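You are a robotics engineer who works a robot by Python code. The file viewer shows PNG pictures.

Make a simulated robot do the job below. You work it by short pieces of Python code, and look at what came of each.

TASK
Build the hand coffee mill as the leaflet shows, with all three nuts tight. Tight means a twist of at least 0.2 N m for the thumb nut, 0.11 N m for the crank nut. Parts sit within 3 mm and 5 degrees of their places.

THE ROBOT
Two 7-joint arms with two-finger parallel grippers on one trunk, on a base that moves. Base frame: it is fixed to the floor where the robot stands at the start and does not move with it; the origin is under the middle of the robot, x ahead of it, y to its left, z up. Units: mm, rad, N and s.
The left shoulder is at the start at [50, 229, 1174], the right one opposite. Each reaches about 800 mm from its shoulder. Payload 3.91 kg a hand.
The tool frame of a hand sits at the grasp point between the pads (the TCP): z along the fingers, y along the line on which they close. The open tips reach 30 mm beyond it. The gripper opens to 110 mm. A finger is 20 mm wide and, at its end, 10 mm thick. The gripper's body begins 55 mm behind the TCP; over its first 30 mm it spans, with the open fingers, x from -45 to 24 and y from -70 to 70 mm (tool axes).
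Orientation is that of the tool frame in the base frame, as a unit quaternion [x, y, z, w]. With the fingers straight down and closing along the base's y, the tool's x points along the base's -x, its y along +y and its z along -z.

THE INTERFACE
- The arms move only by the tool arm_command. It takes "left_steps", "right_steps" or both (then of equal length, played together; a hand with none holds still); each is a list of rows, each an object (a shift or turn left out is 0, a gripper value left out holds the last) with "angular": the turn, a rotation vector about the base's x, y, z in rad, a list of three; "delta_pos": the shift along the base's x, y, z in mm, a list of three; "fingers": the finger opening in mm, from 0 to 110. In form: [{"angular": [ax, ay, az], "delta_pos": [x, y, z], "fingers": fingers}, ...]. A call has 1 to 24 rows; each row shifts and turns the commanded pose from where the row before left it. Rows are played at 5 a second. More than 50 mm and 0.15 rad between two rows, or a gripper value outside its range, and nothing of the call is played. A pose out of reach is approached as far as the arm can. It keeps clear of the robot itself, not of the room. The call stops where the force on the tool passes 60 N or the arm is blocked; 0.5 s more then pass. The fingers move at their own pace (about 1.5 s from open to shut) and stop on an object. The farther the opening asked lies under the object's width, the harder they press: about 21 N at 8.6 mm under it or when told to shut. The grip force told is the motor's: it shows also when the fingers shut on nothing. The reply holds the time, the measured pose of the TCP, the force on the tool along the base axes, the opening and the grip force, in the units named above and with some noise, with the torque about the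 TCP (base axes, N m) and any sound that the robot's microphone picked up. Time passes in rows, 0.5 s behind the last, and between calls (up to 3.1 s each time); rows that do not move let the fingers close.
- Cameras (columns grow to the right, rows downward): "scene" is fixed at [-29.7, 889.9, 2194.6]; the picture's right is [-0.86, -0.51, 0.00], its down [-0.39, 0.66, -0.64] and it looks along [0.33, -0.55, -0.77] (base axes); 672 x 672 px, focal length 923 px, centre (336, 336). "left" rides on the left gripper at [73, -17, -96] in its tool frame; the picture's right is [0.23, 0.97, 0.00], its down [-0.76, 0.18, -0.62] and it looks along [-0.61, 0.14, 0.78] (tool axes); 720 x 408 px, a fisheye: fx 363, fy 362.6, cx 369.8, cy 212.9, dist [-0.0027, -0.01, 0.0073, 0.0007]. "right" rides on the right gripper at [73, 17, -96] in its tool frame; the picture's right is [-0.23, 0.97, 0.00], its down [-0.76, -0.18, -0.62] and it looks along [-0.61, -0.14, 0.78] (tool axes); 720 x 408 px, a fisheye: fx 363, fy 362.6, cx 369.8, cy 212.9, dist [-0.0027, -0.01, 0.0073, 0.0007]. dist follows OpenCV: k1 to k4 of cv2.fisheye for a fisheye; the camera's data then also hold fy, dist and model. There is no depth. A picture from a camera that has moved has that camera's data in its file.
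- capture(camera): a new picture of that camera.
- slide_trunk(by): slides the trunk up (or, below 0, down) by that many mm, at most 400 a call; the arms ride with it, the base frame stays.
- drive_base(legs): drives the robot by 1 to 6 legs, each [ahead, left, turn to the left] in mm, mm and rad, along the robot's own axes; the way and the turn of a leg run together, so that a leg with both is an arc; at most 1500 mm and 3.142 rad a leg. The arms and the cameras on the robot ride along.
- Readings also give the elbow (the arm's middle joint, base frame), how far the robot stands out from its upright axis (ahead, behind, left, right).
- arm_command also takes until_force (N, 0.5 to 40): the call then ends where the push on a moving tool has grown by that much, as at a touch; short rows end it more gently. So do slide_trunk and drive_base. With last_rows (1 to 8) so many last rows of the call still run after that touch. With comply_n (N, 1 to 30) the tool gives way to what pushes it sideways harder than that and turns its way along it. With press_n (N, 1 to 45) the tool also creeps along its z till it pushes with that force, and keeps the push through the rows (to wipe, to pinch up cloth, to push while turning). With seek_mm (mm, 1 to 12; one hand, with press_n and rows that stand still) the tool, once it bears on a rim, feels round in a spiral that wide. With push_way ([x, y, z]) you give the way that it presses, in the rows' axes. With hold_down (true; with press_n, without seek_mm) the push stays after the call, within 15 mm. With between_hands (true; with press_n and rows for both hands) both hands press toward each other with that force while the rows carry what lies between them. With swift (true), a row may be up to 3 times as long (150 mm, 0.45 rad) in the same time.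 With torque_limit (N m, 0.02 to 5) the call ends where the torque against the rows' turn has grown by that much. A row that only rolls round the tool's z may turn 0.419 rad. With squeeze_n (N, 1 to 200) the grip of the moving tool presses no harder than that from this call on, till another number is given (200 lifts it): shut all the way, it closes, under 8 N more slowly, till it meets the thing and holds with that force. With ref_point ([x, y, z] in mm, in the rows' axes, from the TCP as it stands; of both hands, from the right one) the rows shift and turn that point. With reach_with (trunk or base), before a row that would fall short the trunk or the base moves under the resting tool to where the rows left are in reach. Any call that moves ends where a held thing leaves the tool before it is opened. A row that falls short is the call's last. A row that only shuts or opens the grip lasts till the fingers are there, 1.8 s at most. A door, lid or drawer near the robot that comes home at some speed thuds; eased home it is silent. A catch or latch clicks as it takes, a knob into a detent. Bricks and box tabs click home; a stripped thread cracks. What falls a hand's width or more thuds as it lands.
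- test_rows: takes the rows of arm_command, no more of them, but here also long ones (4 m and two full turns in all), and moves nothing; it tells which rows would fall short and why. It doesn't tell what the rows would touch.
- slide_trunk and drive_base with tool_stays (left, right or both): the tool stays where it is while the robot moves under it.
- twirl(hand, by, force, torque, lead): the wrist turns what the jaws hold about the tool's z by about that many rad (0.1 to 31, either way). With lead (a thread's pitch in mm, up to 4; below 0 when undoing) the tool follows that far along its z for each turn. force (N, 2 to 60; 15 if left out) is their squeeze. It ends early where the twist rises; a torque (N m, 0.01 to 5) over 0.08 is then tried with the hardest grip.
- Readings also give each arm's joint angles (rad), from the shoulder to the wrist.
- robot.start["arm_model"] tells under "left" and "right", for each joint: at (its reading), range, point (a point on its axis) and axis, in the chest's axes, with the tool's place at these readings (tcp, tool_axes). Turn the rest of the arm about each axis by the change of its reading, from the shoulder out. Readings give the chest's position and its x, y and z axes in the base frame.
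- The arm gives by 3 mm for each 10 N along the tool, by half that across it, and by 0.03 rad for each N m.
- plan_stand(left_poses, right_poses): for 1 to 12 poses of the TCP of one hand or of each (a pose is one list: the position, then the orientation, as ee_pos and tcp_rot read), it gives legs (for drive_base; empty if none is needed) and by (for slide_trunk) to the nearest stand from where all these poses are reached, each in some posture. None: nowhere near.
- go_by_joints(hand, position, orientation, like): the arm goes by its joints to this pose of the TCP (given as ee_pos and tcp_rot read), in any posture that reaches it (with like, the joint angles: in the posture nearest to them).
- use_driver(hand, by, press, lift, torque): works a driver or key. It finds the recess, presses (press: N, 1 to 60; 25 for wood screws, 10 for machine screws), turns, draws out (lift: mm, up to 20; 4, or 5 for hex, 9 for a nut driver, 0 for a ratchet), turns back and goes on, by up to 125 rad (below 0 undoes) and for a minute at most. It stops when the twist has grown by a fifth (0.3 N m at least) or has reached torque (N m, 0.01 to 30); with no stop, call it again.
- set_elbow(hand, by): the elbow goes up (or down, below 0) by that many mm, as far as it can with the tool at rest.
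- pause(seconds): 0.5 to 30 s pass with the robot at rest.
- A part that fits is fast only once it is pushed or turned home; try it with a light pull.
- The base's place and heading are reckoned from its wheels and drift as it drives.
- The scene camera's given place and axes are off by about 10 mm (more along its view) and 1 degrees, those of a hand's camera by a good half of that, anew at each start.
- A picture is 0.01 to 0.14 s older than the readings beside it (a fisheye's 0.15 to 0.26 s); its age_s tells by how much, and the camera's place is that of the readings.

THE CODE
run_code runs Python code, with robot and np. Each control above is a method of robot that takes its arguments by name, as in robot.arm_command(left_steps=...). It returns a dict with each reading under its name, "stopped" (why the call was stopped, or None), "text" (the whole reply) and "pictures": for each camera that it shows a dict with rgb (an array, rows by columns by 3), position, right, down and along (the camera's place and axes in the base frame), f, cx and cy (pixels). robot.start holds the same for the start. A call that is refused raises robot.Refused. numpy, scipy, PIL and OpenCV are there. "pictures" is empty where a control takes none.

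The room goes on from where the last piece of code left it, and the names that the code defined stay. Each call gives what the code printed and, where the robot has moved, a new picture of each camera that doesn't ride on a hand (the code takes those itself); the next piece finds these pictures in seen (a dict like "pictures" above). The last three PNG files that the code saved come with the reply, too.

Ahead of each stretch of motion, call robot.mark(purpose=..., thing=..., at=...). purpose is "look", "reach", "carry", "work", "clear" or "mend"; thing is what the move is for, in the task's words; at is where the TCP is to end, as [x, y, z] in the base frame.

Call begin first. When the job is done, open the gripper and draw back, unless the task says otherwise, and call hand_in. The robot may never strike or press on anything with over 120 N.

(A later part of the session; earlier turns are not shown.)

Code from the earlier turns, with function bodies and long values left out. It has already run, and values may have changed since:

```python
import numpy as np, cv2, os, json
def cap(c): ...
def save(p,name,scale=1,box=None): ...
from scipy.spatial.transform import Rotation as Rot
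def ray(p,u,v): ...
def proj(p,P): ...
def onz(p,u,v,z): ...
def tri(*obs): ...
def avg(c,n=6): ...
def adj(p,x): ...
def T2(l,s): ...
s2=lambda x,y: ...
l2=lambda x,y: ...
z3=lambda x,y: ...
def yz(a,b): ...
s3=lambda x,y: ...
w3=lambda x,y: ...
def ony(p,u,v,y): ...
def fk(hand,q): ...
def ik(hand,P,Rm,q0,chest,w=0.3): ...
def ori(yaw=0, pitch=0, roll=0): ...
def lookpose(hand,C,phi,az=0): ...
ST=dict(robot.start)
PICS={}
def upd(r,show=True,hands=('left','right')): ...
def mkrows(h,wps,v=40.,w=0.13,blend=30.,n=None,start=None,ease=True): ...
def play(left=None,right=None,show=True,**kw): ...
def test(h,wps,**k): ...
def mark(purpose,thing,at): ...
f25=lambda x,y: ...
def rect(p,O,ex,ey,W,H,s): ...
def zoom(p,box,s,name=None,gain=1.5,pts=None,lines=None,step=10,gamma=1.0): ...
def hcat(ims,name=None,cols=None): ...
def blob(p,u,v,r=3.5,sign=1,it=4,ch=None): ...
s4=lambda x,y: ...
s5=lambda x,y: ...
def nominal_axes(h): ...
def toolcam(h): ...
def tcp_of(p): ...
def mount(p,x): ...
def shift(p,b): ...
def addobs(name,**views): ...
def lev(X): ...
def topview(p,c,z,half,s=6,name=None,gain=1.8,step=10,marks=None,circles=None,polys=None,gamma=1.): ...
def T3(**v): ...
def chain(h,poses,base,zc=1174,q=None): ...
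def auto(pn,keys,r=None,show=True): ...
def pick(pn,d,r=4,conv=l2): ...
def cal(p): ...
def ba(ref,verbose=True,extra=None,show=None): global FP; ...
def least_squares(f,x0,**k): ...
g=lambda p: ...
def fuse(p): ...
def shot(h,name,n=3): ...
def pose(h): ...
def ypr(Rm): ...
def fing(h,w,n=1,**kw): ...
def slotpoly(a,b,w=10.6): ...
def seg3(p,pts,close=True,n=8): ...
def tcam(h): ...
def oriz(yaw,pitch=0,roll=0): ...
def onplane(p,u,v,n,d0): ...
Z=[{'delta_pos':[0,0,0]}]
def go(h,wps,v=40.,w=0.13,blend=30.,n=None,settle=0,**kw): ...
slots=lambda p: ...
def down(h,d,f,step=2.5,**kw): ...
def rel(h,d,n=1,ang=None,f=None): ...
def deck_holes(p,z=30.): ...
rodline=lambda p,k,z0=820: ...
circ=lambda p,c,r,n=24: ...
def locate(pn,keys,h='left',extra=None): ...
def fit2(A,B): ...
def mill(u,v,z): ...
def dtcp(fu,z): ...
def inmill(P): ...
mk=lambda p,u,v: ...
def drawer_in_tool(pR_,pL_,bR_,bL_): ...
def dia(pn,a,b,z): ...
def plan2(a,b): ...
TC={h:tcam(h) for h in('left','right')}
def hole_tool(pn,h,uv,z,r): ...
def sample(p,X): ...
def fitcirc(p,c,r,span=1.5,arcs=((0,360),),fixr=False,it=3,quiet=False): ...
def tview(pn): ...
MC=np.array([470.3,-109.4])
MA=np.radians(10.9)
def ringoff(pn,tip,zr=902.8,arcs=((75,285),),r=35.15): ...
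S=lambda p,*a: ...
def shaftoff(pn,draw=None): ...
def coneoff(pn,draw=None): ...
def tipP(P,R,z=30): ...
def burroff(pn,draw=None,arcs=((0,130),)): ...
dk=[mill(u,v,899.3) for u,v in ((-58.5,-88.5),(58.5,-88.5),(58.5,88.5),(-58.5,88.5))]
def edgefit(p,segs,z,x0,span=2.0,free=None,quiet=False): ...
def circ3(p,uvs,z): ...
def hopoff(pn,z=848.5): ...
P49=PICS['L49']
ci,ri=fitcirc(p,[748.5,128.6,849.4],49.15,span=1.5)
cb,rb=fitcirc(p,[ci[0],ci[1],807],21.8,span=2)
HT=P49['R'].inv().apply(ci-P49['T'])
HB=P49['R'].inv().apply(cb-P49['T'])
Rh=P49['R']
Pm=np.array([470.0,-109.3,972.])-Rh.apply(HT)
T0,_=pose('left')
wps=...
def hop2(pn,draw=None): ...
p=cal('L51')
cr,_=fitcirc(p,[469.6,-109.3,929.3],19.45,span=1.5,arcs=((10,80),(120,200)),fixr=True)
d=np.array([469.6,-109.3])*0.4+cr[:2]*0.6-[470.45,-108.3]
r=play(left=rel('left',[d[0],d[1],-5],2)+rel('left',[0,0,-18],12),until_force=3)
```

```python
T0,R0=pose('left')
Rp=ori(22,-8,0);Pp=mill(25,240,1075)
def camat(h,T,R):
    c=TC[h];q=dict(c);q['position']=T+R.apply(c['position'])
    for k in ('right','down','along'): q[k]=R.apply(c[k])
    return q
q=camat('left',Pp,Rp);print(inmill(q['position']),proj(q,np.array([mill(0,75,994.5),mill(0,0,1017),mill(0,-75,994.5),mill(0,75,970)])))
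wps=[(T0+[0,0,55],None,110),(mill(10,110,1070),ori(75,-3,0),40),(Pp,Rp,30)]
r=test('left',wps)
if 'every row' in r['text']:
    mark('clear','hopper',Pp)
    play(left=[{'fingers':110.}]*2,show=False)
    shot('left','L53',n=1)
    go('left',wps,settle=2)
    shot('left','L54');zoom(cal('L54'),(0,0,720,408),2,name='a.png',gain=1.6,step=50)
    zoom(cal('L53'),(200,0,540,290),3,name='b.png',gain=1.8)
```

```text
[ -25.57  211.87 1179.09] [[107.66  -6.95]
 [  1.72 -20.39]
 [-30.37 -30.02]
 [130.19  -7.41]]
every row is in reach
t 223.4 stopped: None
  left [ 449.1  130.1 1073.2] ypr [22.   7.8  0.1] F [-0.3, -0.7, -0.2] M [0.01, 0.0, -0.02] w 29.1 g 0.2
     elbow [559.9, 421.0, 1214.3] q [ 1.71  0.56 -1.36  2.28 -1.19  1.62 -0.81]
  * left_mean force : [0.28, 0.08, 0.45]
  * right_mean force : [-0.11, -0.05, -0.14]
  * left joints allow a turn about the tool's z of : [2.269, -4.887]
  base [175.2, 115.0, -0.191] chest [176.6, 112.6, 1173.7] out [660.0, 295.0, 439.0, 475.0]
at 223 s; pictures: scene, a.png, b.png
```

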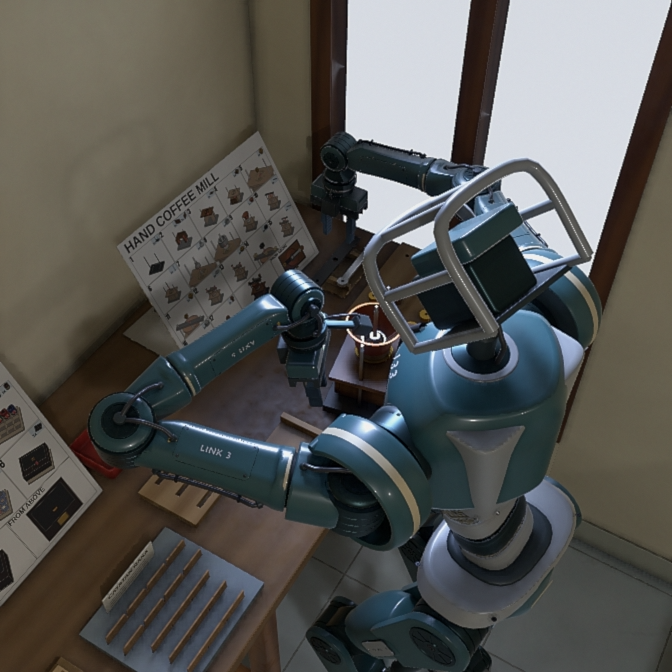

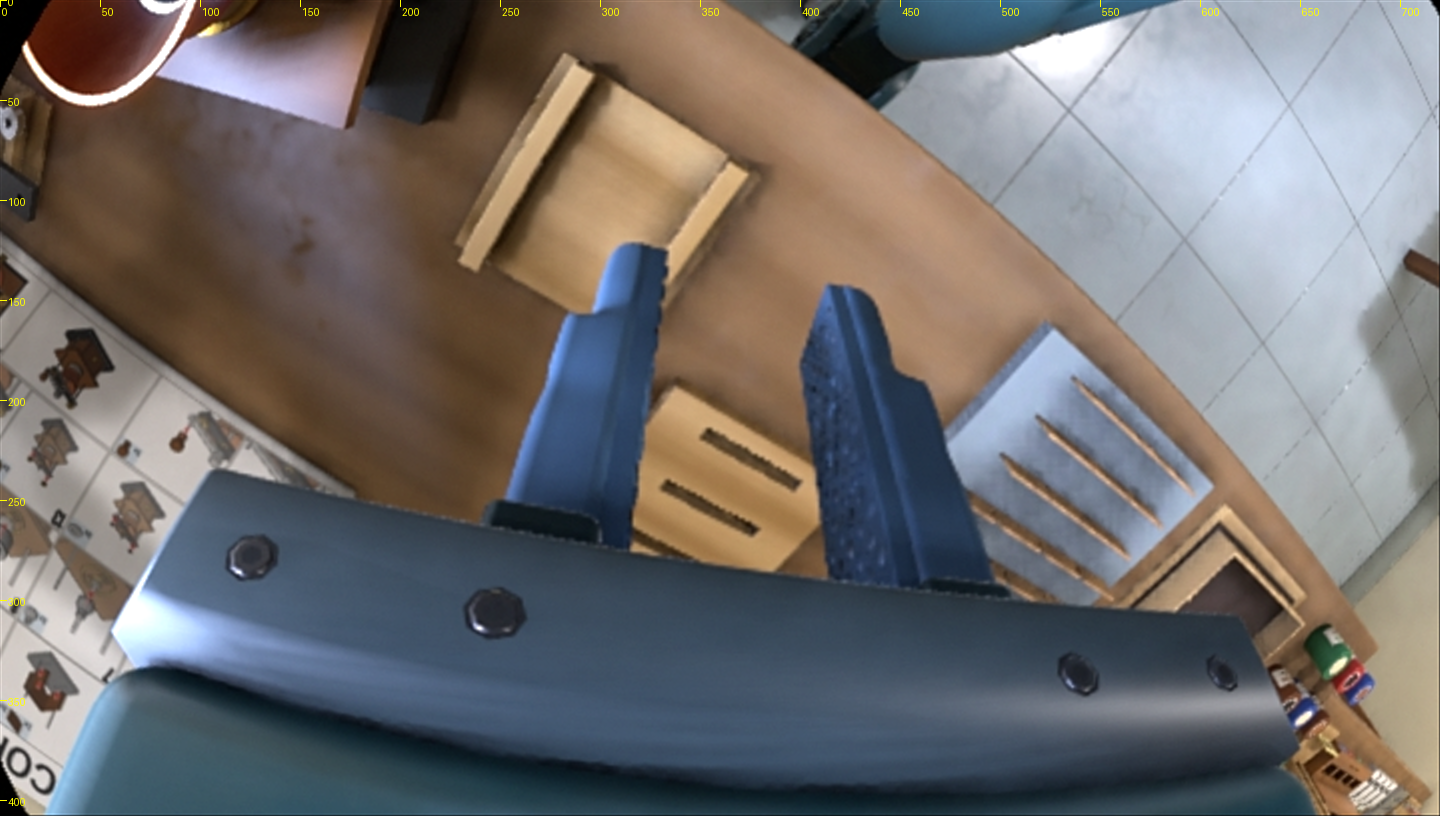

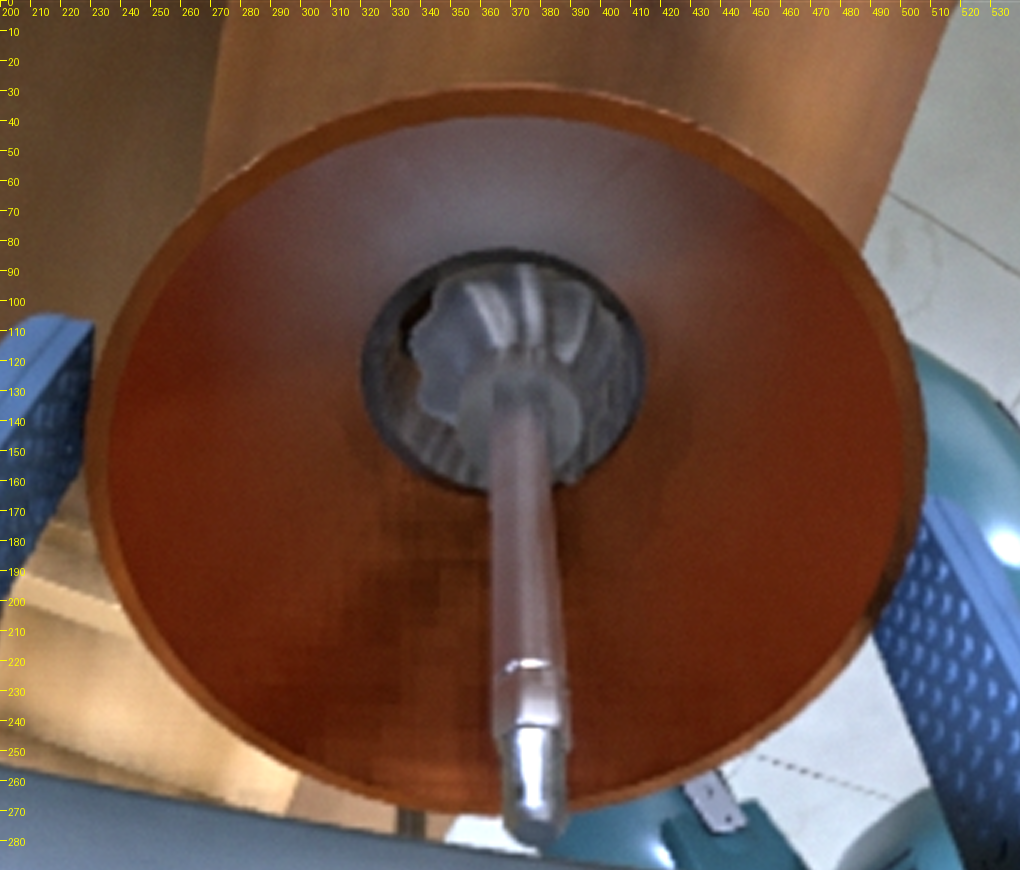

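```python
shot('right','R37');p=cal('R37');print(PICS['R37']['T'],ypr(PICS['R37']['R']))
cC,rC=fitcirc(p,[693.5,-350.7,826],6.3,span=2);cL,rL=fitcirc(p,[693.3,-275.4,826],3.7,span=2)
x=edgefit(p,[((13.5,-55),(13.5,80)),((-13.5,80),(-13.5,-55)),((10,87),(-10,87))],826,[693.5,-350.7,0],span=2.5)
zoom(p,(300,0,460,260),4,name='a.png',gain=2.5,lines=[circ(p,cC,rC),circ(p,cL,rL)])
ims=[]
for k,P_,w in (('L44',mill(0,-75,994.5),14),('L44',mill(0,75,994.5),14),('L45',mill(0,-75,994.5),18),('L45',mill(0,75,994.5),18),('L43',mill(0,-75,994.5),12),('R34',mill(0,75,994.5),30),('L45',mill(0,0,1017),40),('L53',mill(0,0,1017),25)):
    q=cal(k);u,v=proj(q,P_);ims.append(zoom(q,(u-w,v-w,u+w,v+w),200/w,gain=1.2,lines=[circ(q,P_,2.5)],step=5))
hcat(ims,'b.png',cols=4)
```

```text
[ 694.5  -367.85  907.79] [90.21 -0.28  0.09]
circle [ 691.87 -349.62  826.  ] r 6.26 n 90 med 0.13
circle [ 691.94 -274.26  826.  ] r 3.19 n 90 med 0.22
fit [ 692.39 -348.99] yaw -0.53 res [-0.39, -0.04, 0.03]
at 223 s; pictures: a.png, b.png
```

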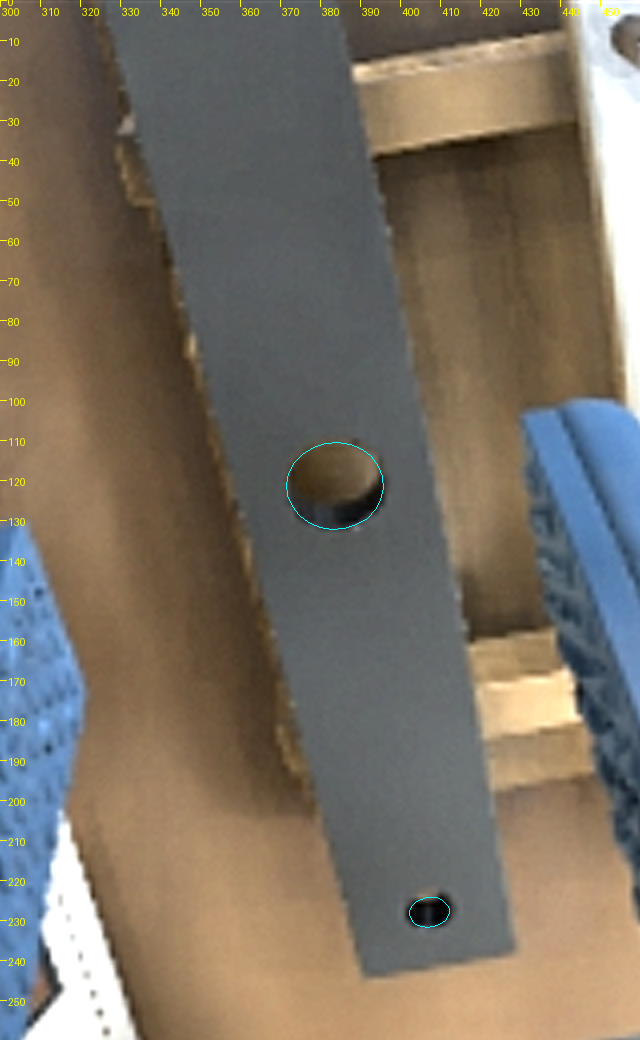

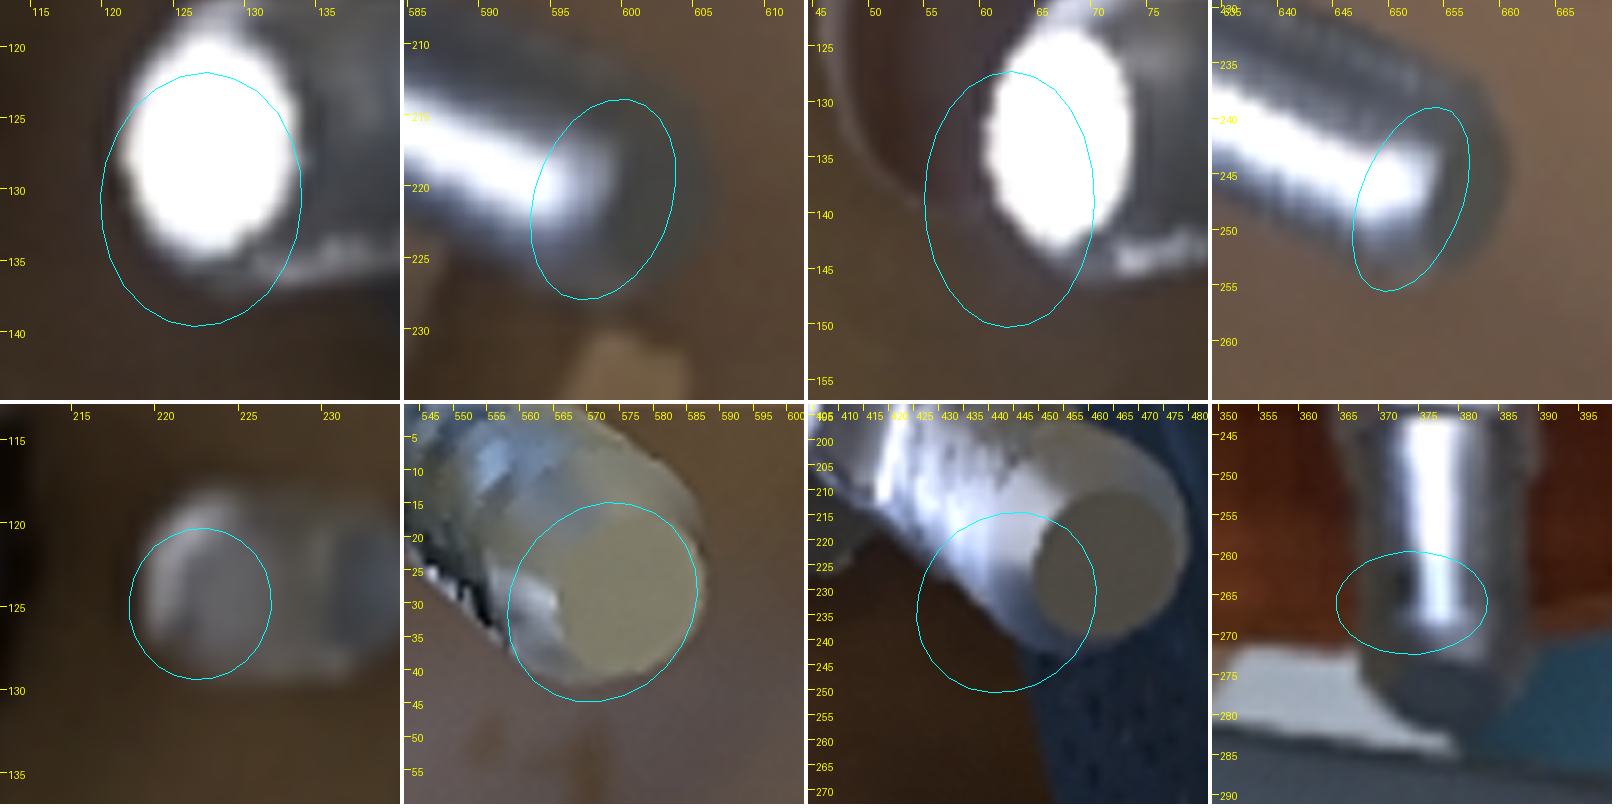

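```python
def shf(k,d):
    q=dict(cal(k));q['position']=np.array(q['position'])+np.r_[d,0];return q
q44=shf('L44',MC-np.array([469.99,-109.3]));q45=shf('L45',MC-np.array([469.8,-108.26]));q43=shf('L43',MC-np.array([470.0,-109.8]))
def inm(P): 
    d=np.array(P[:2])-MC;return np.array([d@[np.cos(MA),np.sin(MA)],d@[-np.sin(MA),np.cos(MA)],P[2]])
for nm,o in (('R',[(q44,127.3,127.3),(q45,67,133),(q43,224.3,124.6)]),('L',[(q44,602.5,221),(q45,656.7,246.5),(cal('R34'),575,28.5)]),('S',[(q44,416.5,186),(q45,463.5,224.5),(cal('L53'),377.5,277.5),(cal('L51'),375,229),(cal('L50'),371,115)])):
    X,e=tri(*o);print(nm,X,inm(X),e)
for z in (994,995,996):
    print(z,[inm(onz(q,u,v,z))[:2].round(2) for q,u,v in [(q44,127.3,127.3),(q45,67,133),(q43,224.3,124.6),(q44,602.5,221),(q45,656.7,246.5)]])
```

```text
R [ 483.4 -181.7  996.5] [ -0.81 -73.47 996.5 ] [0.4, 0.6, 0.8]
L [455.8 -35.2 995.2] [ -0.21  75.6  995.2 ] [0.4, 0.3, 0.1]
S [ 468.7 -109.4 1019.8] [  -1.57    0.3  1019.8 ] [0.1, 0.5, 0.8, 0.7, 0.9]
994 [array([ -0.65, -75.45]), array([ -1.04, -75.36]), array([  0.12, -73.92]), array([ 0.04, 77.23]), array([-0.18, 76.76])]
995 [array([ -0.75, -74.85]), array([ -1.19, -74.51]), array([  0.06, -73.63]), array([-0.08, 76.2 ]), array([-0.34, 75.32])]
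996 [array([ -0.85, -74.25]), array([ -1.33, -73.65]), array([  0.  , -73.34]), array([-0.19, 75.18]), array([-0.5 , 73.88])]
at 223 s; pictures: none, as the robot has not moved
```

```python
Pb=np.array([691.9,-364.6,848.])
mark('reach','bridge',Pb)
play(right=rel('right',[-1.9,2.0,-44],3,f=37,ang=[0,0.004,-0.004])+rel('right',[0,0,-14],2)+Z*2)
shot('right','R38');p=cal('R38');print(PICS['R38']['T'],ypr(PICS['R38']['R']))
cC,rC=fitcirc(p,[691.9,-349.6,826],6.3,span=2);cR,rR=fitcirc(p,[691.9,-424.6,826],3.5,span=2,arcs=((-20,200),))
zoom(p,(260,0,500,290),3.5,name='a.png',gain=2.5,lines=[circ(p,cC,rC),circ(p,cR,rR)])
```

```text
t 224.9 stopped: None
  right [ 692.1 -365.9  850.4] ypr [90.2 -0.2  0.1] F [-0.3, -0.5, 0.1] M [0.03, 0.0, 0.0] w 37.0 g 0.3
     elbow [402.3, -331.6, 1108.1] q [ 1.32  0.62 -1.54  0.75  1.52 -1.35 -1.63]
  * left_mean force : [-0.4, -0.5, -0.07]
  * right_mean force : [0.1, -0.3, 0.15]
  * right joints allow a turn about the tool's z of : [4.538, -1.222]
  base [175.2, 115.0, -0.191] chest [176.5, 112.8, 1173.7] out [658.0, 295.0, 439.0, 473.0]
[ 692.8  -365.82  850.26] [90.17 -0.25  0.03]
circle [ 692.37 -349.33  826.  ] r 6.40 n 90 med 0.08
numpy/_core/fromnumeric.py:3860: RuntimeWarning: Mean of empty slice.
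  return _methods._mean(a, axis=axis, dtype=dtype,
numpy/_core/_methods.py:144: RuntimeWarning: invalid value encountered in divide
  ret = ret.dtype.type(ret / rcount)
numpy/_core/_methods.py:144: RuntimeWarning: invalid value encountered in scalar divide
  ret = ret.dtype.type(ret / rcount)
circle [ 691.9 -424.6  826. ] r 3.50 n 0 med nan
at 225 s; pictures: scene, a.png
```

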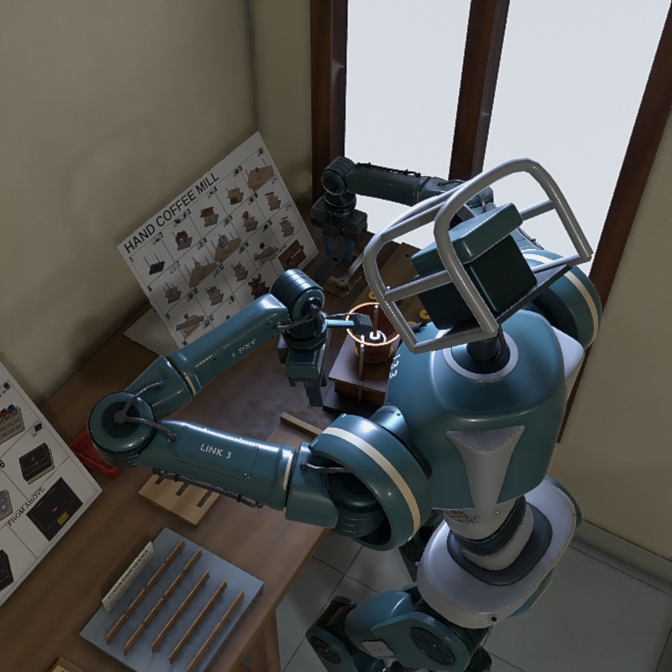

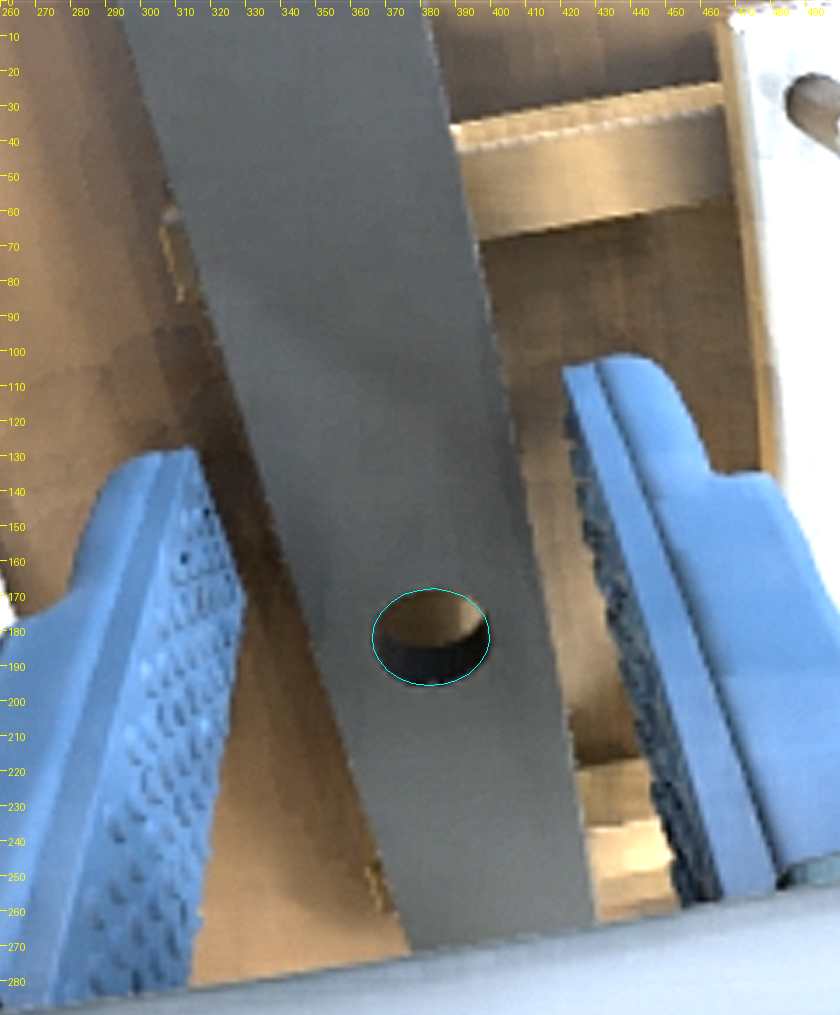

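```python
print(TC['right']['position'])
for off in (16,22,26,30): print(off,proj(TC['right'],np.array([[75-off,0,22.],[75-off+3.7,0,22],[75-off,0,45],[-off,0,22],[-off,0,22-12],[-75-off,0,60],[-75-off,0,100]])).round().tolist())
print(onz(p,383,185,826),onz(p,383,196,826))
# thickness from the far inner wall
o,d=ray(p,383,185);far=cC+[0,rC,0];t=(far[1]-o[1])/d[1];print('bottom z',o[2]+t*d[2])
```

```text
[ 60.67  12.58 -89.94]
16 [[328.0, -18.0], [324.0, -30.0], [334.0, -21.0], [382.0, 185.0], [383.0, 205.0], [406.0, 251.0], [402.0, 209.0]]
22 [[333.0, 0.0], [329.0, -11.0], [339.0, -6.0], [385.0, 198.0], [387.0, 218.0], [408.0, 258.0], [403.0, 215.0]]
26 [[336.0, 12.0], [333.0, 1.0], [341.0, 4.0], [387.0, 206.0], [389.0, 226.0], [409.0, 262.0], [404.0, 220.0]]
30 [[339.0, 24.0], [336.0, 13.0], [344.0, 15.0], [389.0, 213.0], [391.0, 234.0], [410.0, 267.0], [405.0, 224.0]]
[ 692.66 -348.17  826.  ] [ 693.71 -343.02  826.  ]
bottom z 818.4128361628678
at 225 s; pictures: none, as the robot has not moved
```

```python
play(right=rel('right',[-0.3,0.3,-2.5],1)+[{'fingers':0.}]+Z)
def brpose(pn,x0=None):
    P_=PICS[pn];q=tview(pn)
    # work in a mirrored-free tool frame: z is down, so fit in world and convert
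    p=cal(pn);return p
shot('right','R39');p=cal('R39');P39=PICS['R39'];print(P39['T'],ypr(P39['R']))
cC,rC=fitcirc(p,[692.3,-349.4,826],6.35,span=2)
x=edgefit(p,[((13.5,-60),(13.5,-32)),((13.5,5),(13.5,40)),((-13.5,40),(-13.5,20)),((-13.5,-45),(-13.5,-60))],826,[cC[0],cC[1],0],span=1.5)
zoom(p,(260,0,500,290),3.5,name='a.png',gain=2.5,lines=[circ(p,cC,rC),seg3(p,[cC+[13.5,-70,0],cC+[13.5,70,0],cC+[-13.5,70,0],cC+[-13.5,-70,0]],n=20)])
```

```text
t 226.0 stopped: None
  right [ 692.5 -365.8  847.7] ypr [90.2 -0.2  0.1] F [-0.3, -0.4, 0.0] M [0.01, 0.01, 0.0] w 26.0 g 20.8
     elbow [402.1, -332.4, 1107.2] q [ 1.32  0.61 -1.54  0.75  1.52 -1.34 -1.63]
  * left_mean force : [-0.06, -0.04, -0.07]
  * right_mean force : [-0.49, 0.15, -0.18]
  * right joints allow a turn about the tool's z of : [4.538, -1.222]
  base [175.2, 115.0, -0.191] chest [176.5, 112.8, 1173.7] out [658.0, 295.0, 439.0, 473.0]
[ 693.21 -365.74  847.29] [90.16 -0.23  0.04]
circle [ 693.05 -349.84  826.  ] r 6.34 n 90 med 0.10
fit [ 692.08 -417.07] yaw -0.53 res [0.07, -0.12, -0.15, 0.44]
at 226 s; pictures: scene, a.png
```

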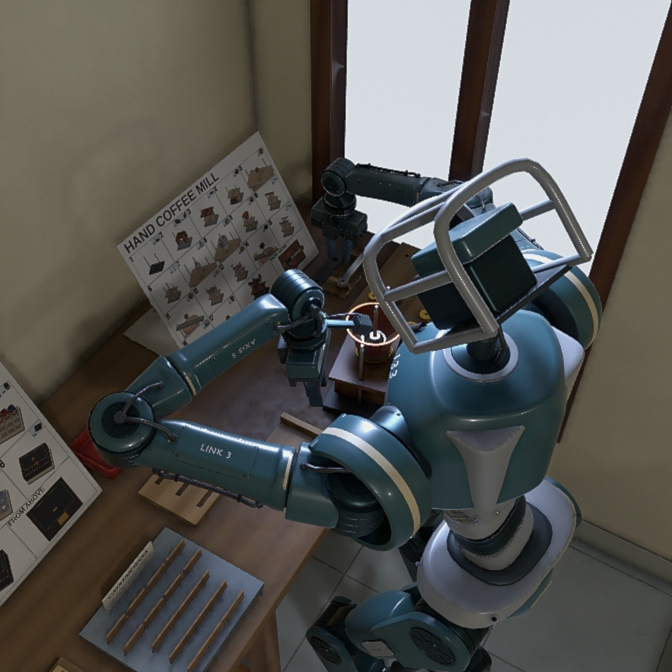

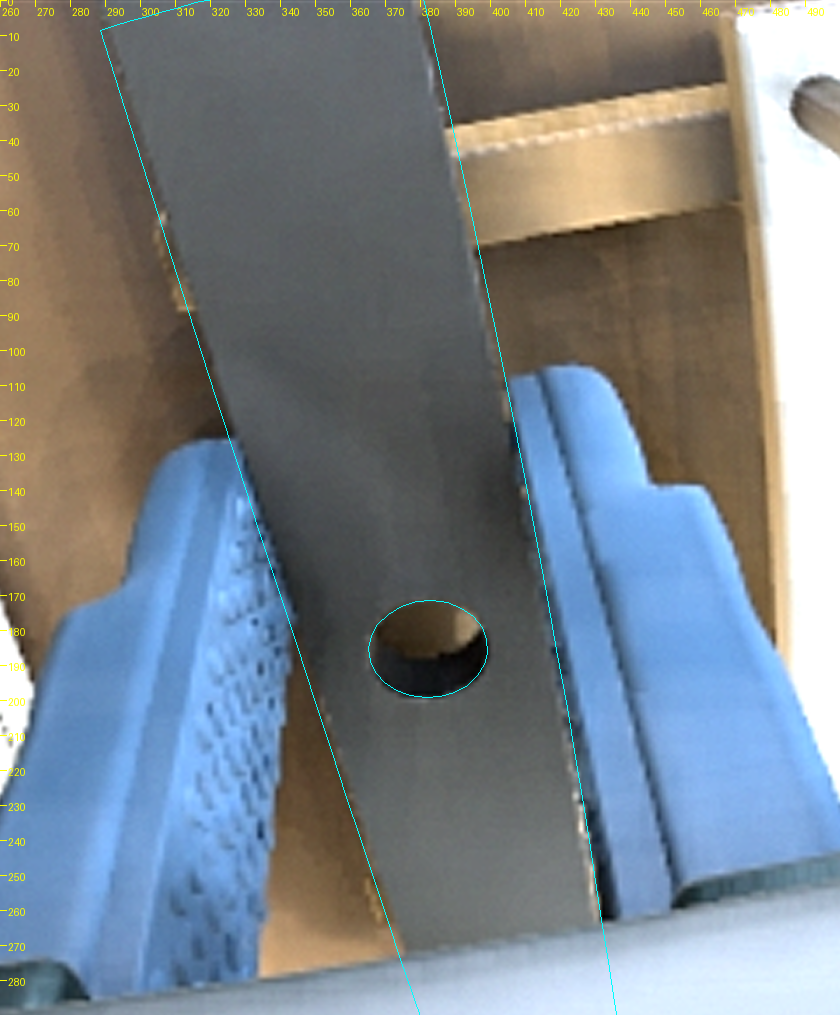

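```python
BC=P39['R'].inv().apply(cC-P39['T']);print(BC)
Rbr=Rot.from_rotvec([0,0,MA+np.radians(0.2)])*P39['R']
Pm=mill(-0.4,0.5,979)-Rbr.apply(BC);print(Pm)
Uv=np.array([np.cos(MA),np.sin(MA),0]);Vv=np.array([-np.sin(MA),np.cos(MA),0]);Zv=np.array([0,0,1.])
T0,_=pose('right')
wps=[(T0+[-3,3,70],None,None),([620,-230,1050],Rbr,None),(Pm+70*Uv+[0,-10,70],Rbr,None),(Pm+34*Uv+[0,0,66],Rbr,None)]
r=test('right',wps)
if 'every row' in r['text']:
    mark('carry','bridge',Pm)
    go('right',wps,settle=2)
    shot('right','R40');p=cal('R40');P_=PICS['R40'];B=P_['T']+P_['R'].apply(BC)
    zoom(p,(0,0,720,408),2,name='a.png',gain=1.6,step=50,lines=[circ(p,B,6.35),circ(p,mill(-0.2,75.4,995.3),2),circ(p,mill(-1.5,0.3,1019.8),2),circ(p,mill(0,0,971),49.2,60),seg3(p,dk)])
```

```text
[-15.82   0.1   21.36]
[ 473.03 -124.56 1000.29]
every row is in reach
t 229.3 stopped: None
  right [ 505.7 -116.7 1065.5] ypr [101.   -0.2   0.3] F [-0.4, 0.6, -1.5] M [-0.06, -0.05, 0.01] w 26.0 g 20.9
     elbow [361.5, -375.2, 1201.9] q [ 1.71  0.82 -1.42  2.11  1.78 -1.74 -0.64]
  * left_mean force : [0.59, -0.19, 0.07]
  * right_mean force : [-0.07, -0.11, -2.24]
  * right joints allow a turn about the tool's z of : [3.665, -2.269]
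  base [175.2, 115.0, -0.191] chest [176.7, 112.1, 1169.0] out [428.0, 295.0, 439.0, 505.0]
at 229 s; pictures: scene, a.png
```

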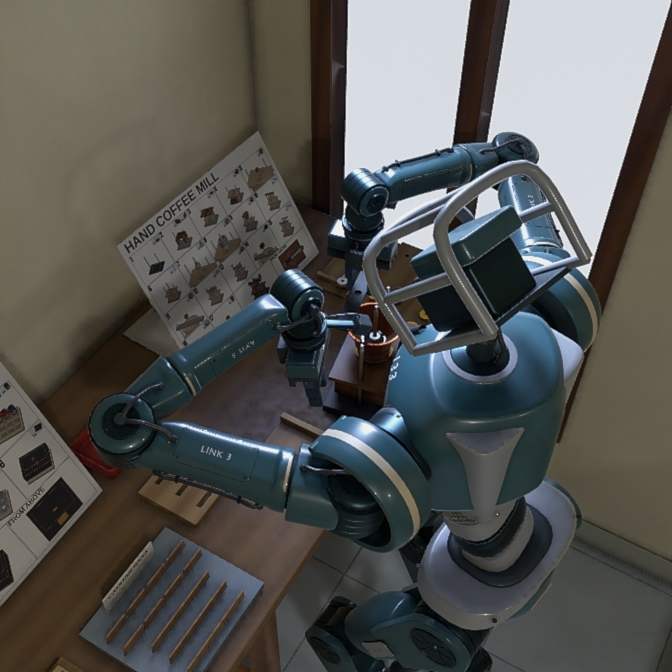

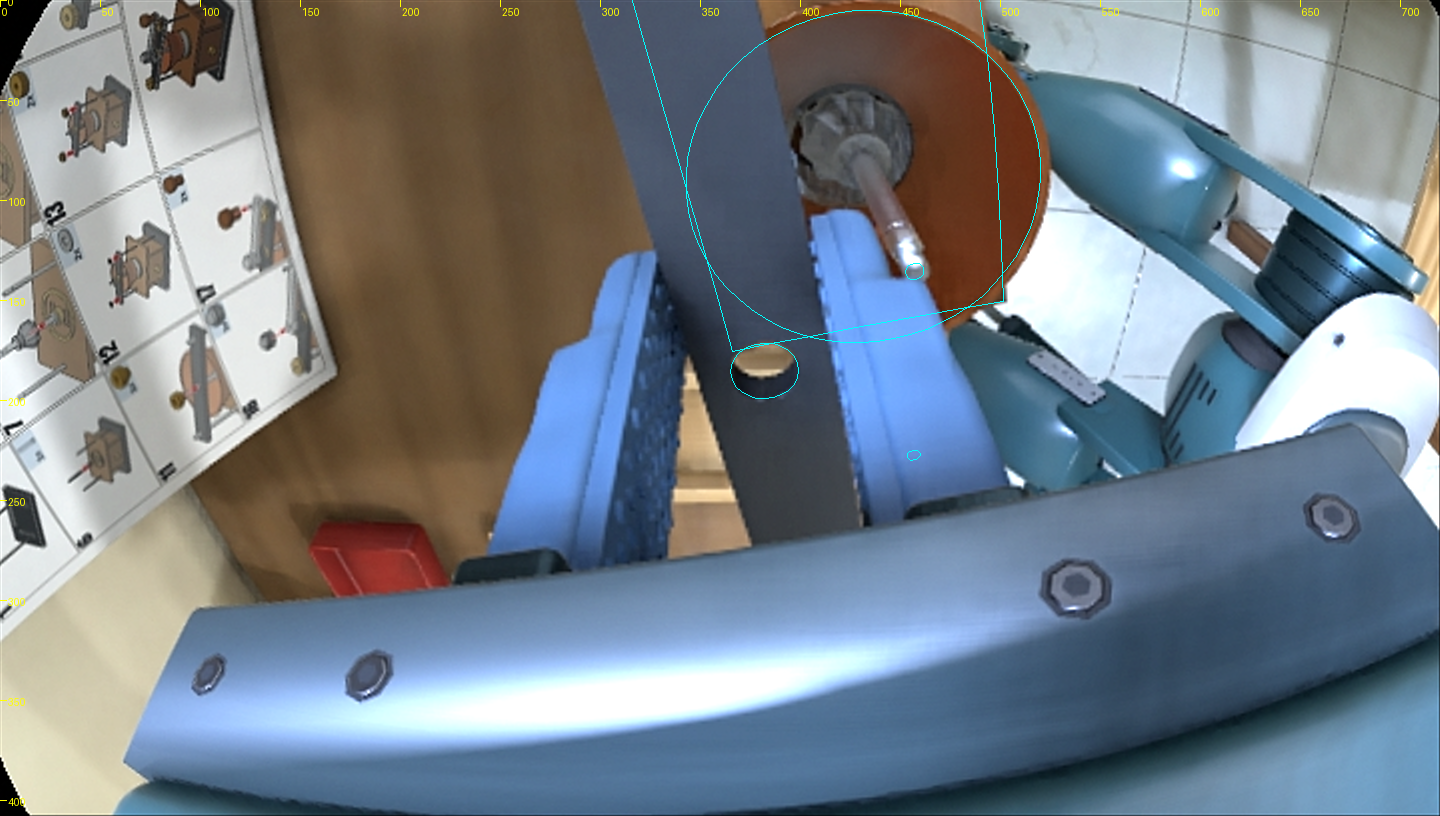

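```python
def bredges(pn):
    P_=PICS[pn];q=tview(pn);t=np.arange(11,16,.05);out=[]
    for sgn,xs in ((1,[50,45,40,35,30,25,20,15]),(-1,[50,45,40,35,30,25,20,15,-25,-30,-35,-40,-45,-50,-55]),(1,[0,-10,-20,-30,-40,-50])):
        ys=[]
        for x_ in xs:
            X=np.stack([np.broadcast_to(x_+np.arange(-2,2.1,.5)[:,None],(9,len(t))),np.broadcast_to(sgn*t,(9,len(t))),np.full((9,len(t)),BC[2])],-1)
            g=np.sqrt(np.clip(sample(q,X),0,None)+4).mean(0);g=cv2.GaussianBlur(g[None],(0,0),sigmaX=3)[0]
            ys.append(sgn*t[np.linalg.norm(np.gradient(g,axis=0),axis=1).argmax()])
        print(sgn,list(zip(xs,np.round(ys,2))))
np.set_printoptions(legacy='1.25')
bredges('R40');bredges('R39')
p=cal('R40');ch,_=fitcirc(p,mill(0,0,971.3),49.2,span=1.5,arcs=((150,290),),fixr=True);cb,_=fitcirc(p,mill(0,0,929.3),21.85,span=1.5,arcs=((100,320),),fixr=True)
print(inm(ch),inm(cb),inm(onz(p,*blob(PICS['R40'],457,135,5,sign=-1),1019.8)))
for k in ('R16','R20'):
    x=edgefit(cal(k),[((-58.5,-80),(-58.5,-60)),((-30,88.5),(50,88.5)),((58.5,80),(58.5,45)),((40,-88.5),(-50,-88.5))],899.3,[*MC,MA])
```

```text
1 [(50, 12.95), (45, 13.05), (40, 12.85), (35, 12.75), (30, 15.25), (25, 13.6), (20, 13.7), (15, 12.95)]
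-1 [(50, -12.9), (45, -12.9), (40, -12.9), (35, -12.85), (30, -12.9), (25, -12.8), (20, -12.8), (15, -12.8), (-25, -12.7), (-30, -12.7), (-35, -12.75), (-40, -12.75), (-45, -12.75), (-50, -12.65), (-55, -12.65)]
1 [(0, 12.85), (-10, 12.8), (-20, 12.9), (-30, 12.95), (-40, 13.2), (-50, 13.45)]
1 [(50, 13.4), (45, 13.15), (40, 13.15), (35, 12.75), (30, 12.75), (25, 13.2), (20, 13.15), (15, 12.45)]
-1 [(50, -12.4), (45, -12.5), (40, -12.45), (35, -12.25), (30, -14.35), (25, -12.65), (20, -12.65), (15, -12.7), (-25, -13.1), (-30, -13.0), (-35, -13.2), (-40, -13.0), (-45, -13.45), (-50, -14.05), (-55, -14.0)]
1 [(0, 14.15), (-10, 14.45), (-20, 14.7), (-30, 15.0), (-40, 13.3), (-50, 13.45)]
circle [ 470.43 -108.83  971.3 ] r 49.20 n 35 med 0.04
circle [ 471.65 -108.1   929.3 ] r 21.85 n 55 med 0.25
[  0.24   0.54 971.3 ] [  1.57   1.02 929.3 ] [  -0.77   -3.08 1019.8 ]
fit [ 470.2  -109.12] yaw 11.29 res [0.06, 0.45, 0.08, 0.07]
fit [ 470.42 -108.25] yaw 11.36 res [0.46, 0.48, 0.09, 0.05]
at 229 s; pictures: none, as the robot has not moved
```

```python
P_=PICS['R40'];B=P_['T']+P_['R'].apply(BC);print(B)
d=mill(-0.2,0.6,1032)-B;print(d)
play(right=rel('right',d*[0.85,0.85,0.5],3)+rel('right',d*[0.15,0.15,0.5],2)+rel('right',[0,0,-6],2)+Z*2)
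def broff(pn,draw=None):
    P_=PICS[pn];p=cal(P_);B=P_['T']+P_['R'].apply(BC)
    c,_=fitcirc(p,B,6.35,span=1.0)
    ch,_=fitcirc(p,mill(0,0,971.3),49.2,span=2,arcs=((-62,15),(180,258)),fixr=True)
    print('TCP',P_['T'],ypr(P_['R']),'B',B,'hopper-B (u,v)',(inm(ch)-inm(c))[:2])
    if draw: zoom(p,(230,0,540,290),3.5,name=draw,gain=1.8,lines=[circ(p,c,6.35),circ(p,ch,49.2,60),circ(p,mill(-1.5,0.3,1019.8),2),seg3(p,dk)])
    return c,ch
shot('right','R41');broff('R41','a.png')
```

```text
[ 501.62 -101.09 1043.56]
[-31.63  -7.76 -11.56]
t 231.2 stopped: None
  right [ 474.  -126.1 1048.6] ypr [101.   -0.2   0.3] F [0.0, -0.9, -2.6] M [-0.03, -0.01, -0.03] w 26.0 g 20.8
     elbow [335.1, -392.8, 1195.3] q [ 1.69  0.92 -1.44  2.24  1.77 -1.7  -0.61]
  * left_mean force : [0.0, 0.2, 0.05]
  * right_mean force : [0.06, -0.4, -2.36]
  * right joints allow a turn about the tool's z of : [3.665, -2.443]
  base [175.2, 115.0, -0.191] chest [176.4, 113.6, 1168.6] out [399.0, 295.0, 440.0, 524.0]
circle [ 470.96 -110.64 1027.35] r 6.38 n 90 med 0.11
circle [ 470.3  -111.25  971.3 ] r 49.20 n 40 med 0.27
TCP [ 474.17 -126.11 1048.65] [101.03  -0.22   0.37] B [ 470.89 -110.55 1027.35] hopper-B (u,v) [-0.76 -0.48]
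at 231 s; pictures: scene, a.png
```

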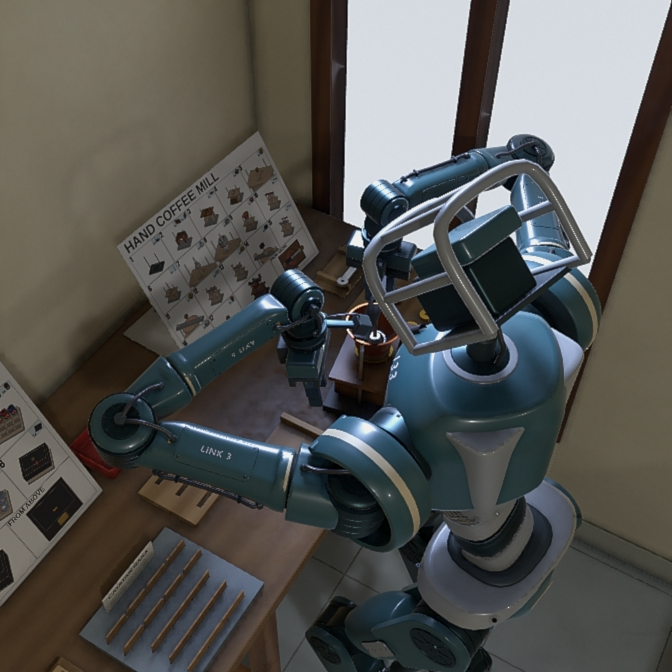

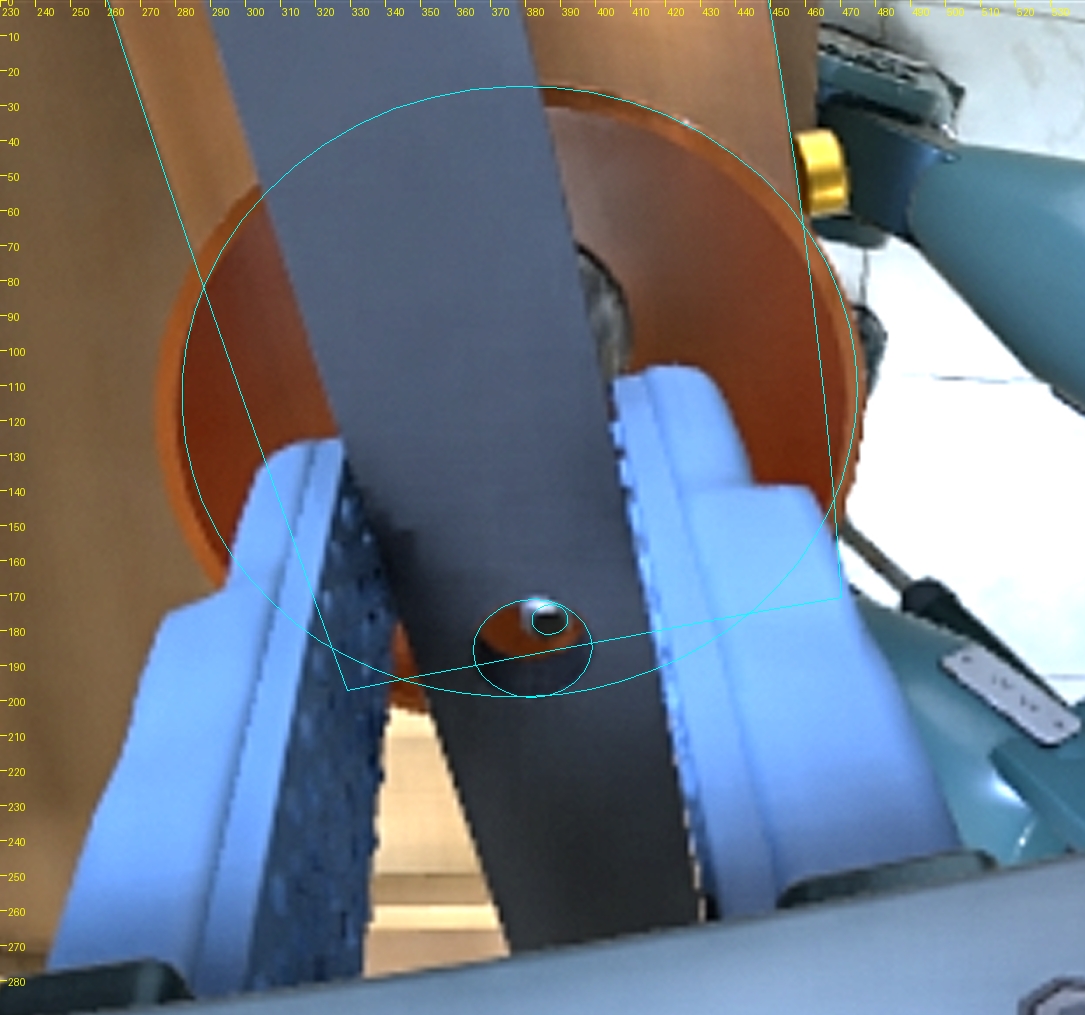

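```python
def rimfit(p,arcs,z=971.3,rs=(49.2,52.5),c0=None,half=3.):
    c0=MC if c0 is None else c0
    ang=np.radians(np.concatenate([np.arange(a,b,3.) for a,b in arcs]));e=np.stack([np.cos(ang),np.sin(ang),0*ang],-1)
    g=np.arange(-half,half+.01,.1);best=(-1,)
    def sc(c):
        s=0
        for r in rs:
            X=np.r_[c,z]+e[:,None,:]*(r+np.array([-.5,.5]))[None,:,None]
            a=np.sqrt(np.clip(sample(p,X),0,None)+4);s+=np.sqrt(np.minimum(np.linalg.norm(a[:,1]-a[:,0],axis=1),3)).mean()
        return s
    S=np.array([[sc(c0+[dx,dy]) for dy in g[::2]] for dx in g[::2]]);i,j=np.unravel_index(S.argmax(),S.shape)
    from scipy.optimize import minimize
    o=minimize(lambda c:-sc(c),c0+[g[::2][i],g[::2][j]],method='Nelder-Mead',options=dict(initial_simplex=c0+[g[::2][i],g[::2][j]]+np.array([[0,0],[.3,0],[0,.3]]),xatol=.02))
    return np.r_[o.x,z]
HARC=((-32,35),(180,268))
def broff(pn,draw=None):
    P_=PICS[pn];p=cal(P_);B=P_['T']+P_['R'].apply(BC)
    ch=rimfit(p,HARC)
    print('TCP',P_['T'],ypr(P_['R']),'B',inm(B),'hopper',inm(ch),'hopper-B (u,v)',(inm(ch)-inm(B))[:2])
    if draw: zoom(p,(230,0,540,290),3.5,name=draw,gain=1.8,lines=[circ(p,B,6.35),circ(p,ch,49.2,60),circ(p,ch,52.5,60),circ(p,mill(-1.5,0.3,1019.8),2)])
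    return ch-B
d=broff('R41')
play(right=rel('right',[d[0]*.7,d[1]*.7,-10],2)+rel('right',[0,0,-11],2)+Z*2,until_force=4)
shot('right','R42');d=broff('R42','a.png')
```

```text
TCP [ 474.17 -126.11 1048.65] [101.03  -0.22   0.37] B [   0.36   -1.24 1027.35] hopper [  1.4    0.68 971.3 ] hopper-B (u,v) [1.04 1.92]
t 232.7 stopped: None
  right [ 473.6 -124.1 1028. ] ypr [101.   -0.1   0.2] F [0.0, -0.3, -2.0] M [-0.06, 0.01, 0.03] w 26.0 g 20.7
     elbow [337.2, -387.1, 1189.6] q [ 1.65  0.91 -1.47  2.26  1.72 -1.67 -0.6 ]
  * left_mean force : [0.02, 0.18, 0.0]
  * right_mean force : [-0.27, 0.1, -2.5]
  * right joints allow a turn about the tool's z of : [3.665, -2.269]
  base [175.2, 115.0, -0.191] chest [176.4, 113.5, 1168.6] out [399.0, 295.0, 440.0, 523.0]
TCP [ 473.19 -123.86 1028.22] [101.05  -0.11   0.28] B [  -0.14    1.12 1006.9 ] hopper [  0.14   0.34 971.3 ] hopper-B (u,v) [ 0.28 -0.78]
at 233 s; pictures: scene, a.png
```

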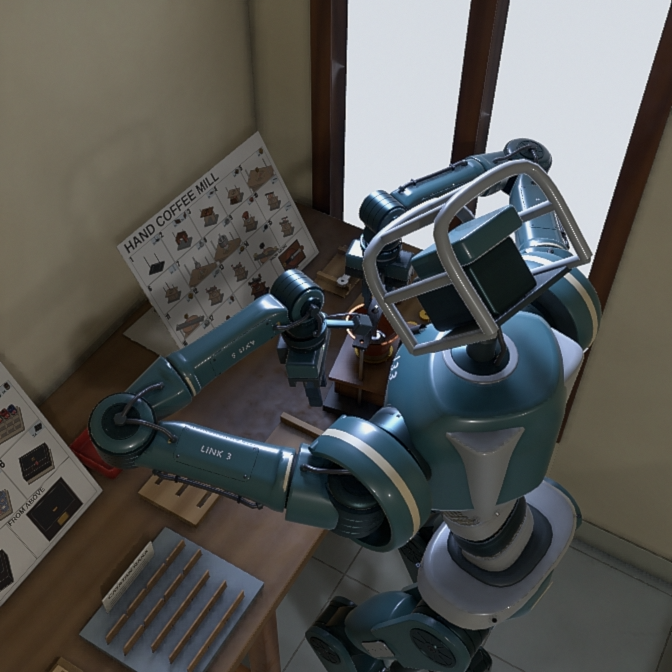

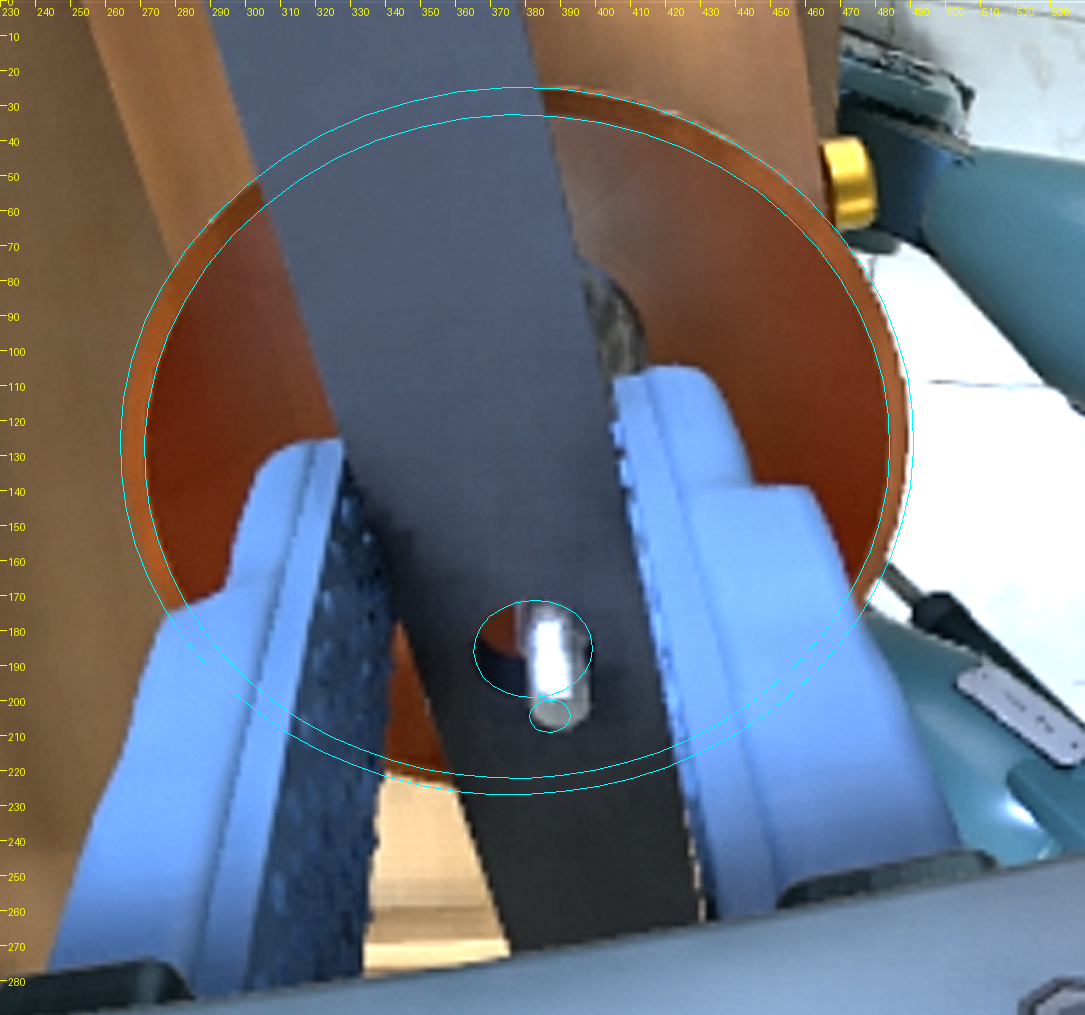

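```python
r=play(right=rel('right',-0.4*Vv+[0,0,-2],1)+rel('right',[0,0,-8],5)+rel('right',[0,0,-21],11),until_force=3)
upd(robot.pause(seconds=0.5),False);print(ST['right_mean force'],ST['right_moment'])
shot('right','R43');d=broff('R43','a.png')
```

```text
t 234.0 stopped: stopped in row 4 (right hand): the force on the tool changed by as much as was asked; the commanded pose now lies on the row's line, as far along as the tool got
  right [ 475.4 -124.7 1024.4] ypr [101.   -0.1   0.2] F [-0.3, -0.1, -2.3] M [-0.05, 0.02, 0.0] w 26.0 g 21.0
     elbow [338.5, -391.2, 1184.2] q [ 1.64  0.92 -1.48  2.26  1.7  -1.66 -0.61]
  * right joints allow a turn about the tool's z of : [3.665, -2.269]
  * stopped in row 4 (right hand) : the force on the tool changed by as much as was asked; the commanded pose now lies on the row's line, as far along as the tool got
  base [175.2, 115.0, -0.191] chest [176.3, 113.5, 1168.6] out [400.0, 295.0, 440.0, 524.0]
[-0.11, 0.17, -2.2] [-0.09, 0.04, 0.01]
TCP [ 474.92 -124.4  1024.93] [101.05  -0.11   0.3 ] B [   1.44    0.25 1003.6 ] hopper [  0.91   0.65 971.3 ] hopper-B (u,v) [-0.53  0.4 ]
at 235 s; pictures: scene, a.png
```

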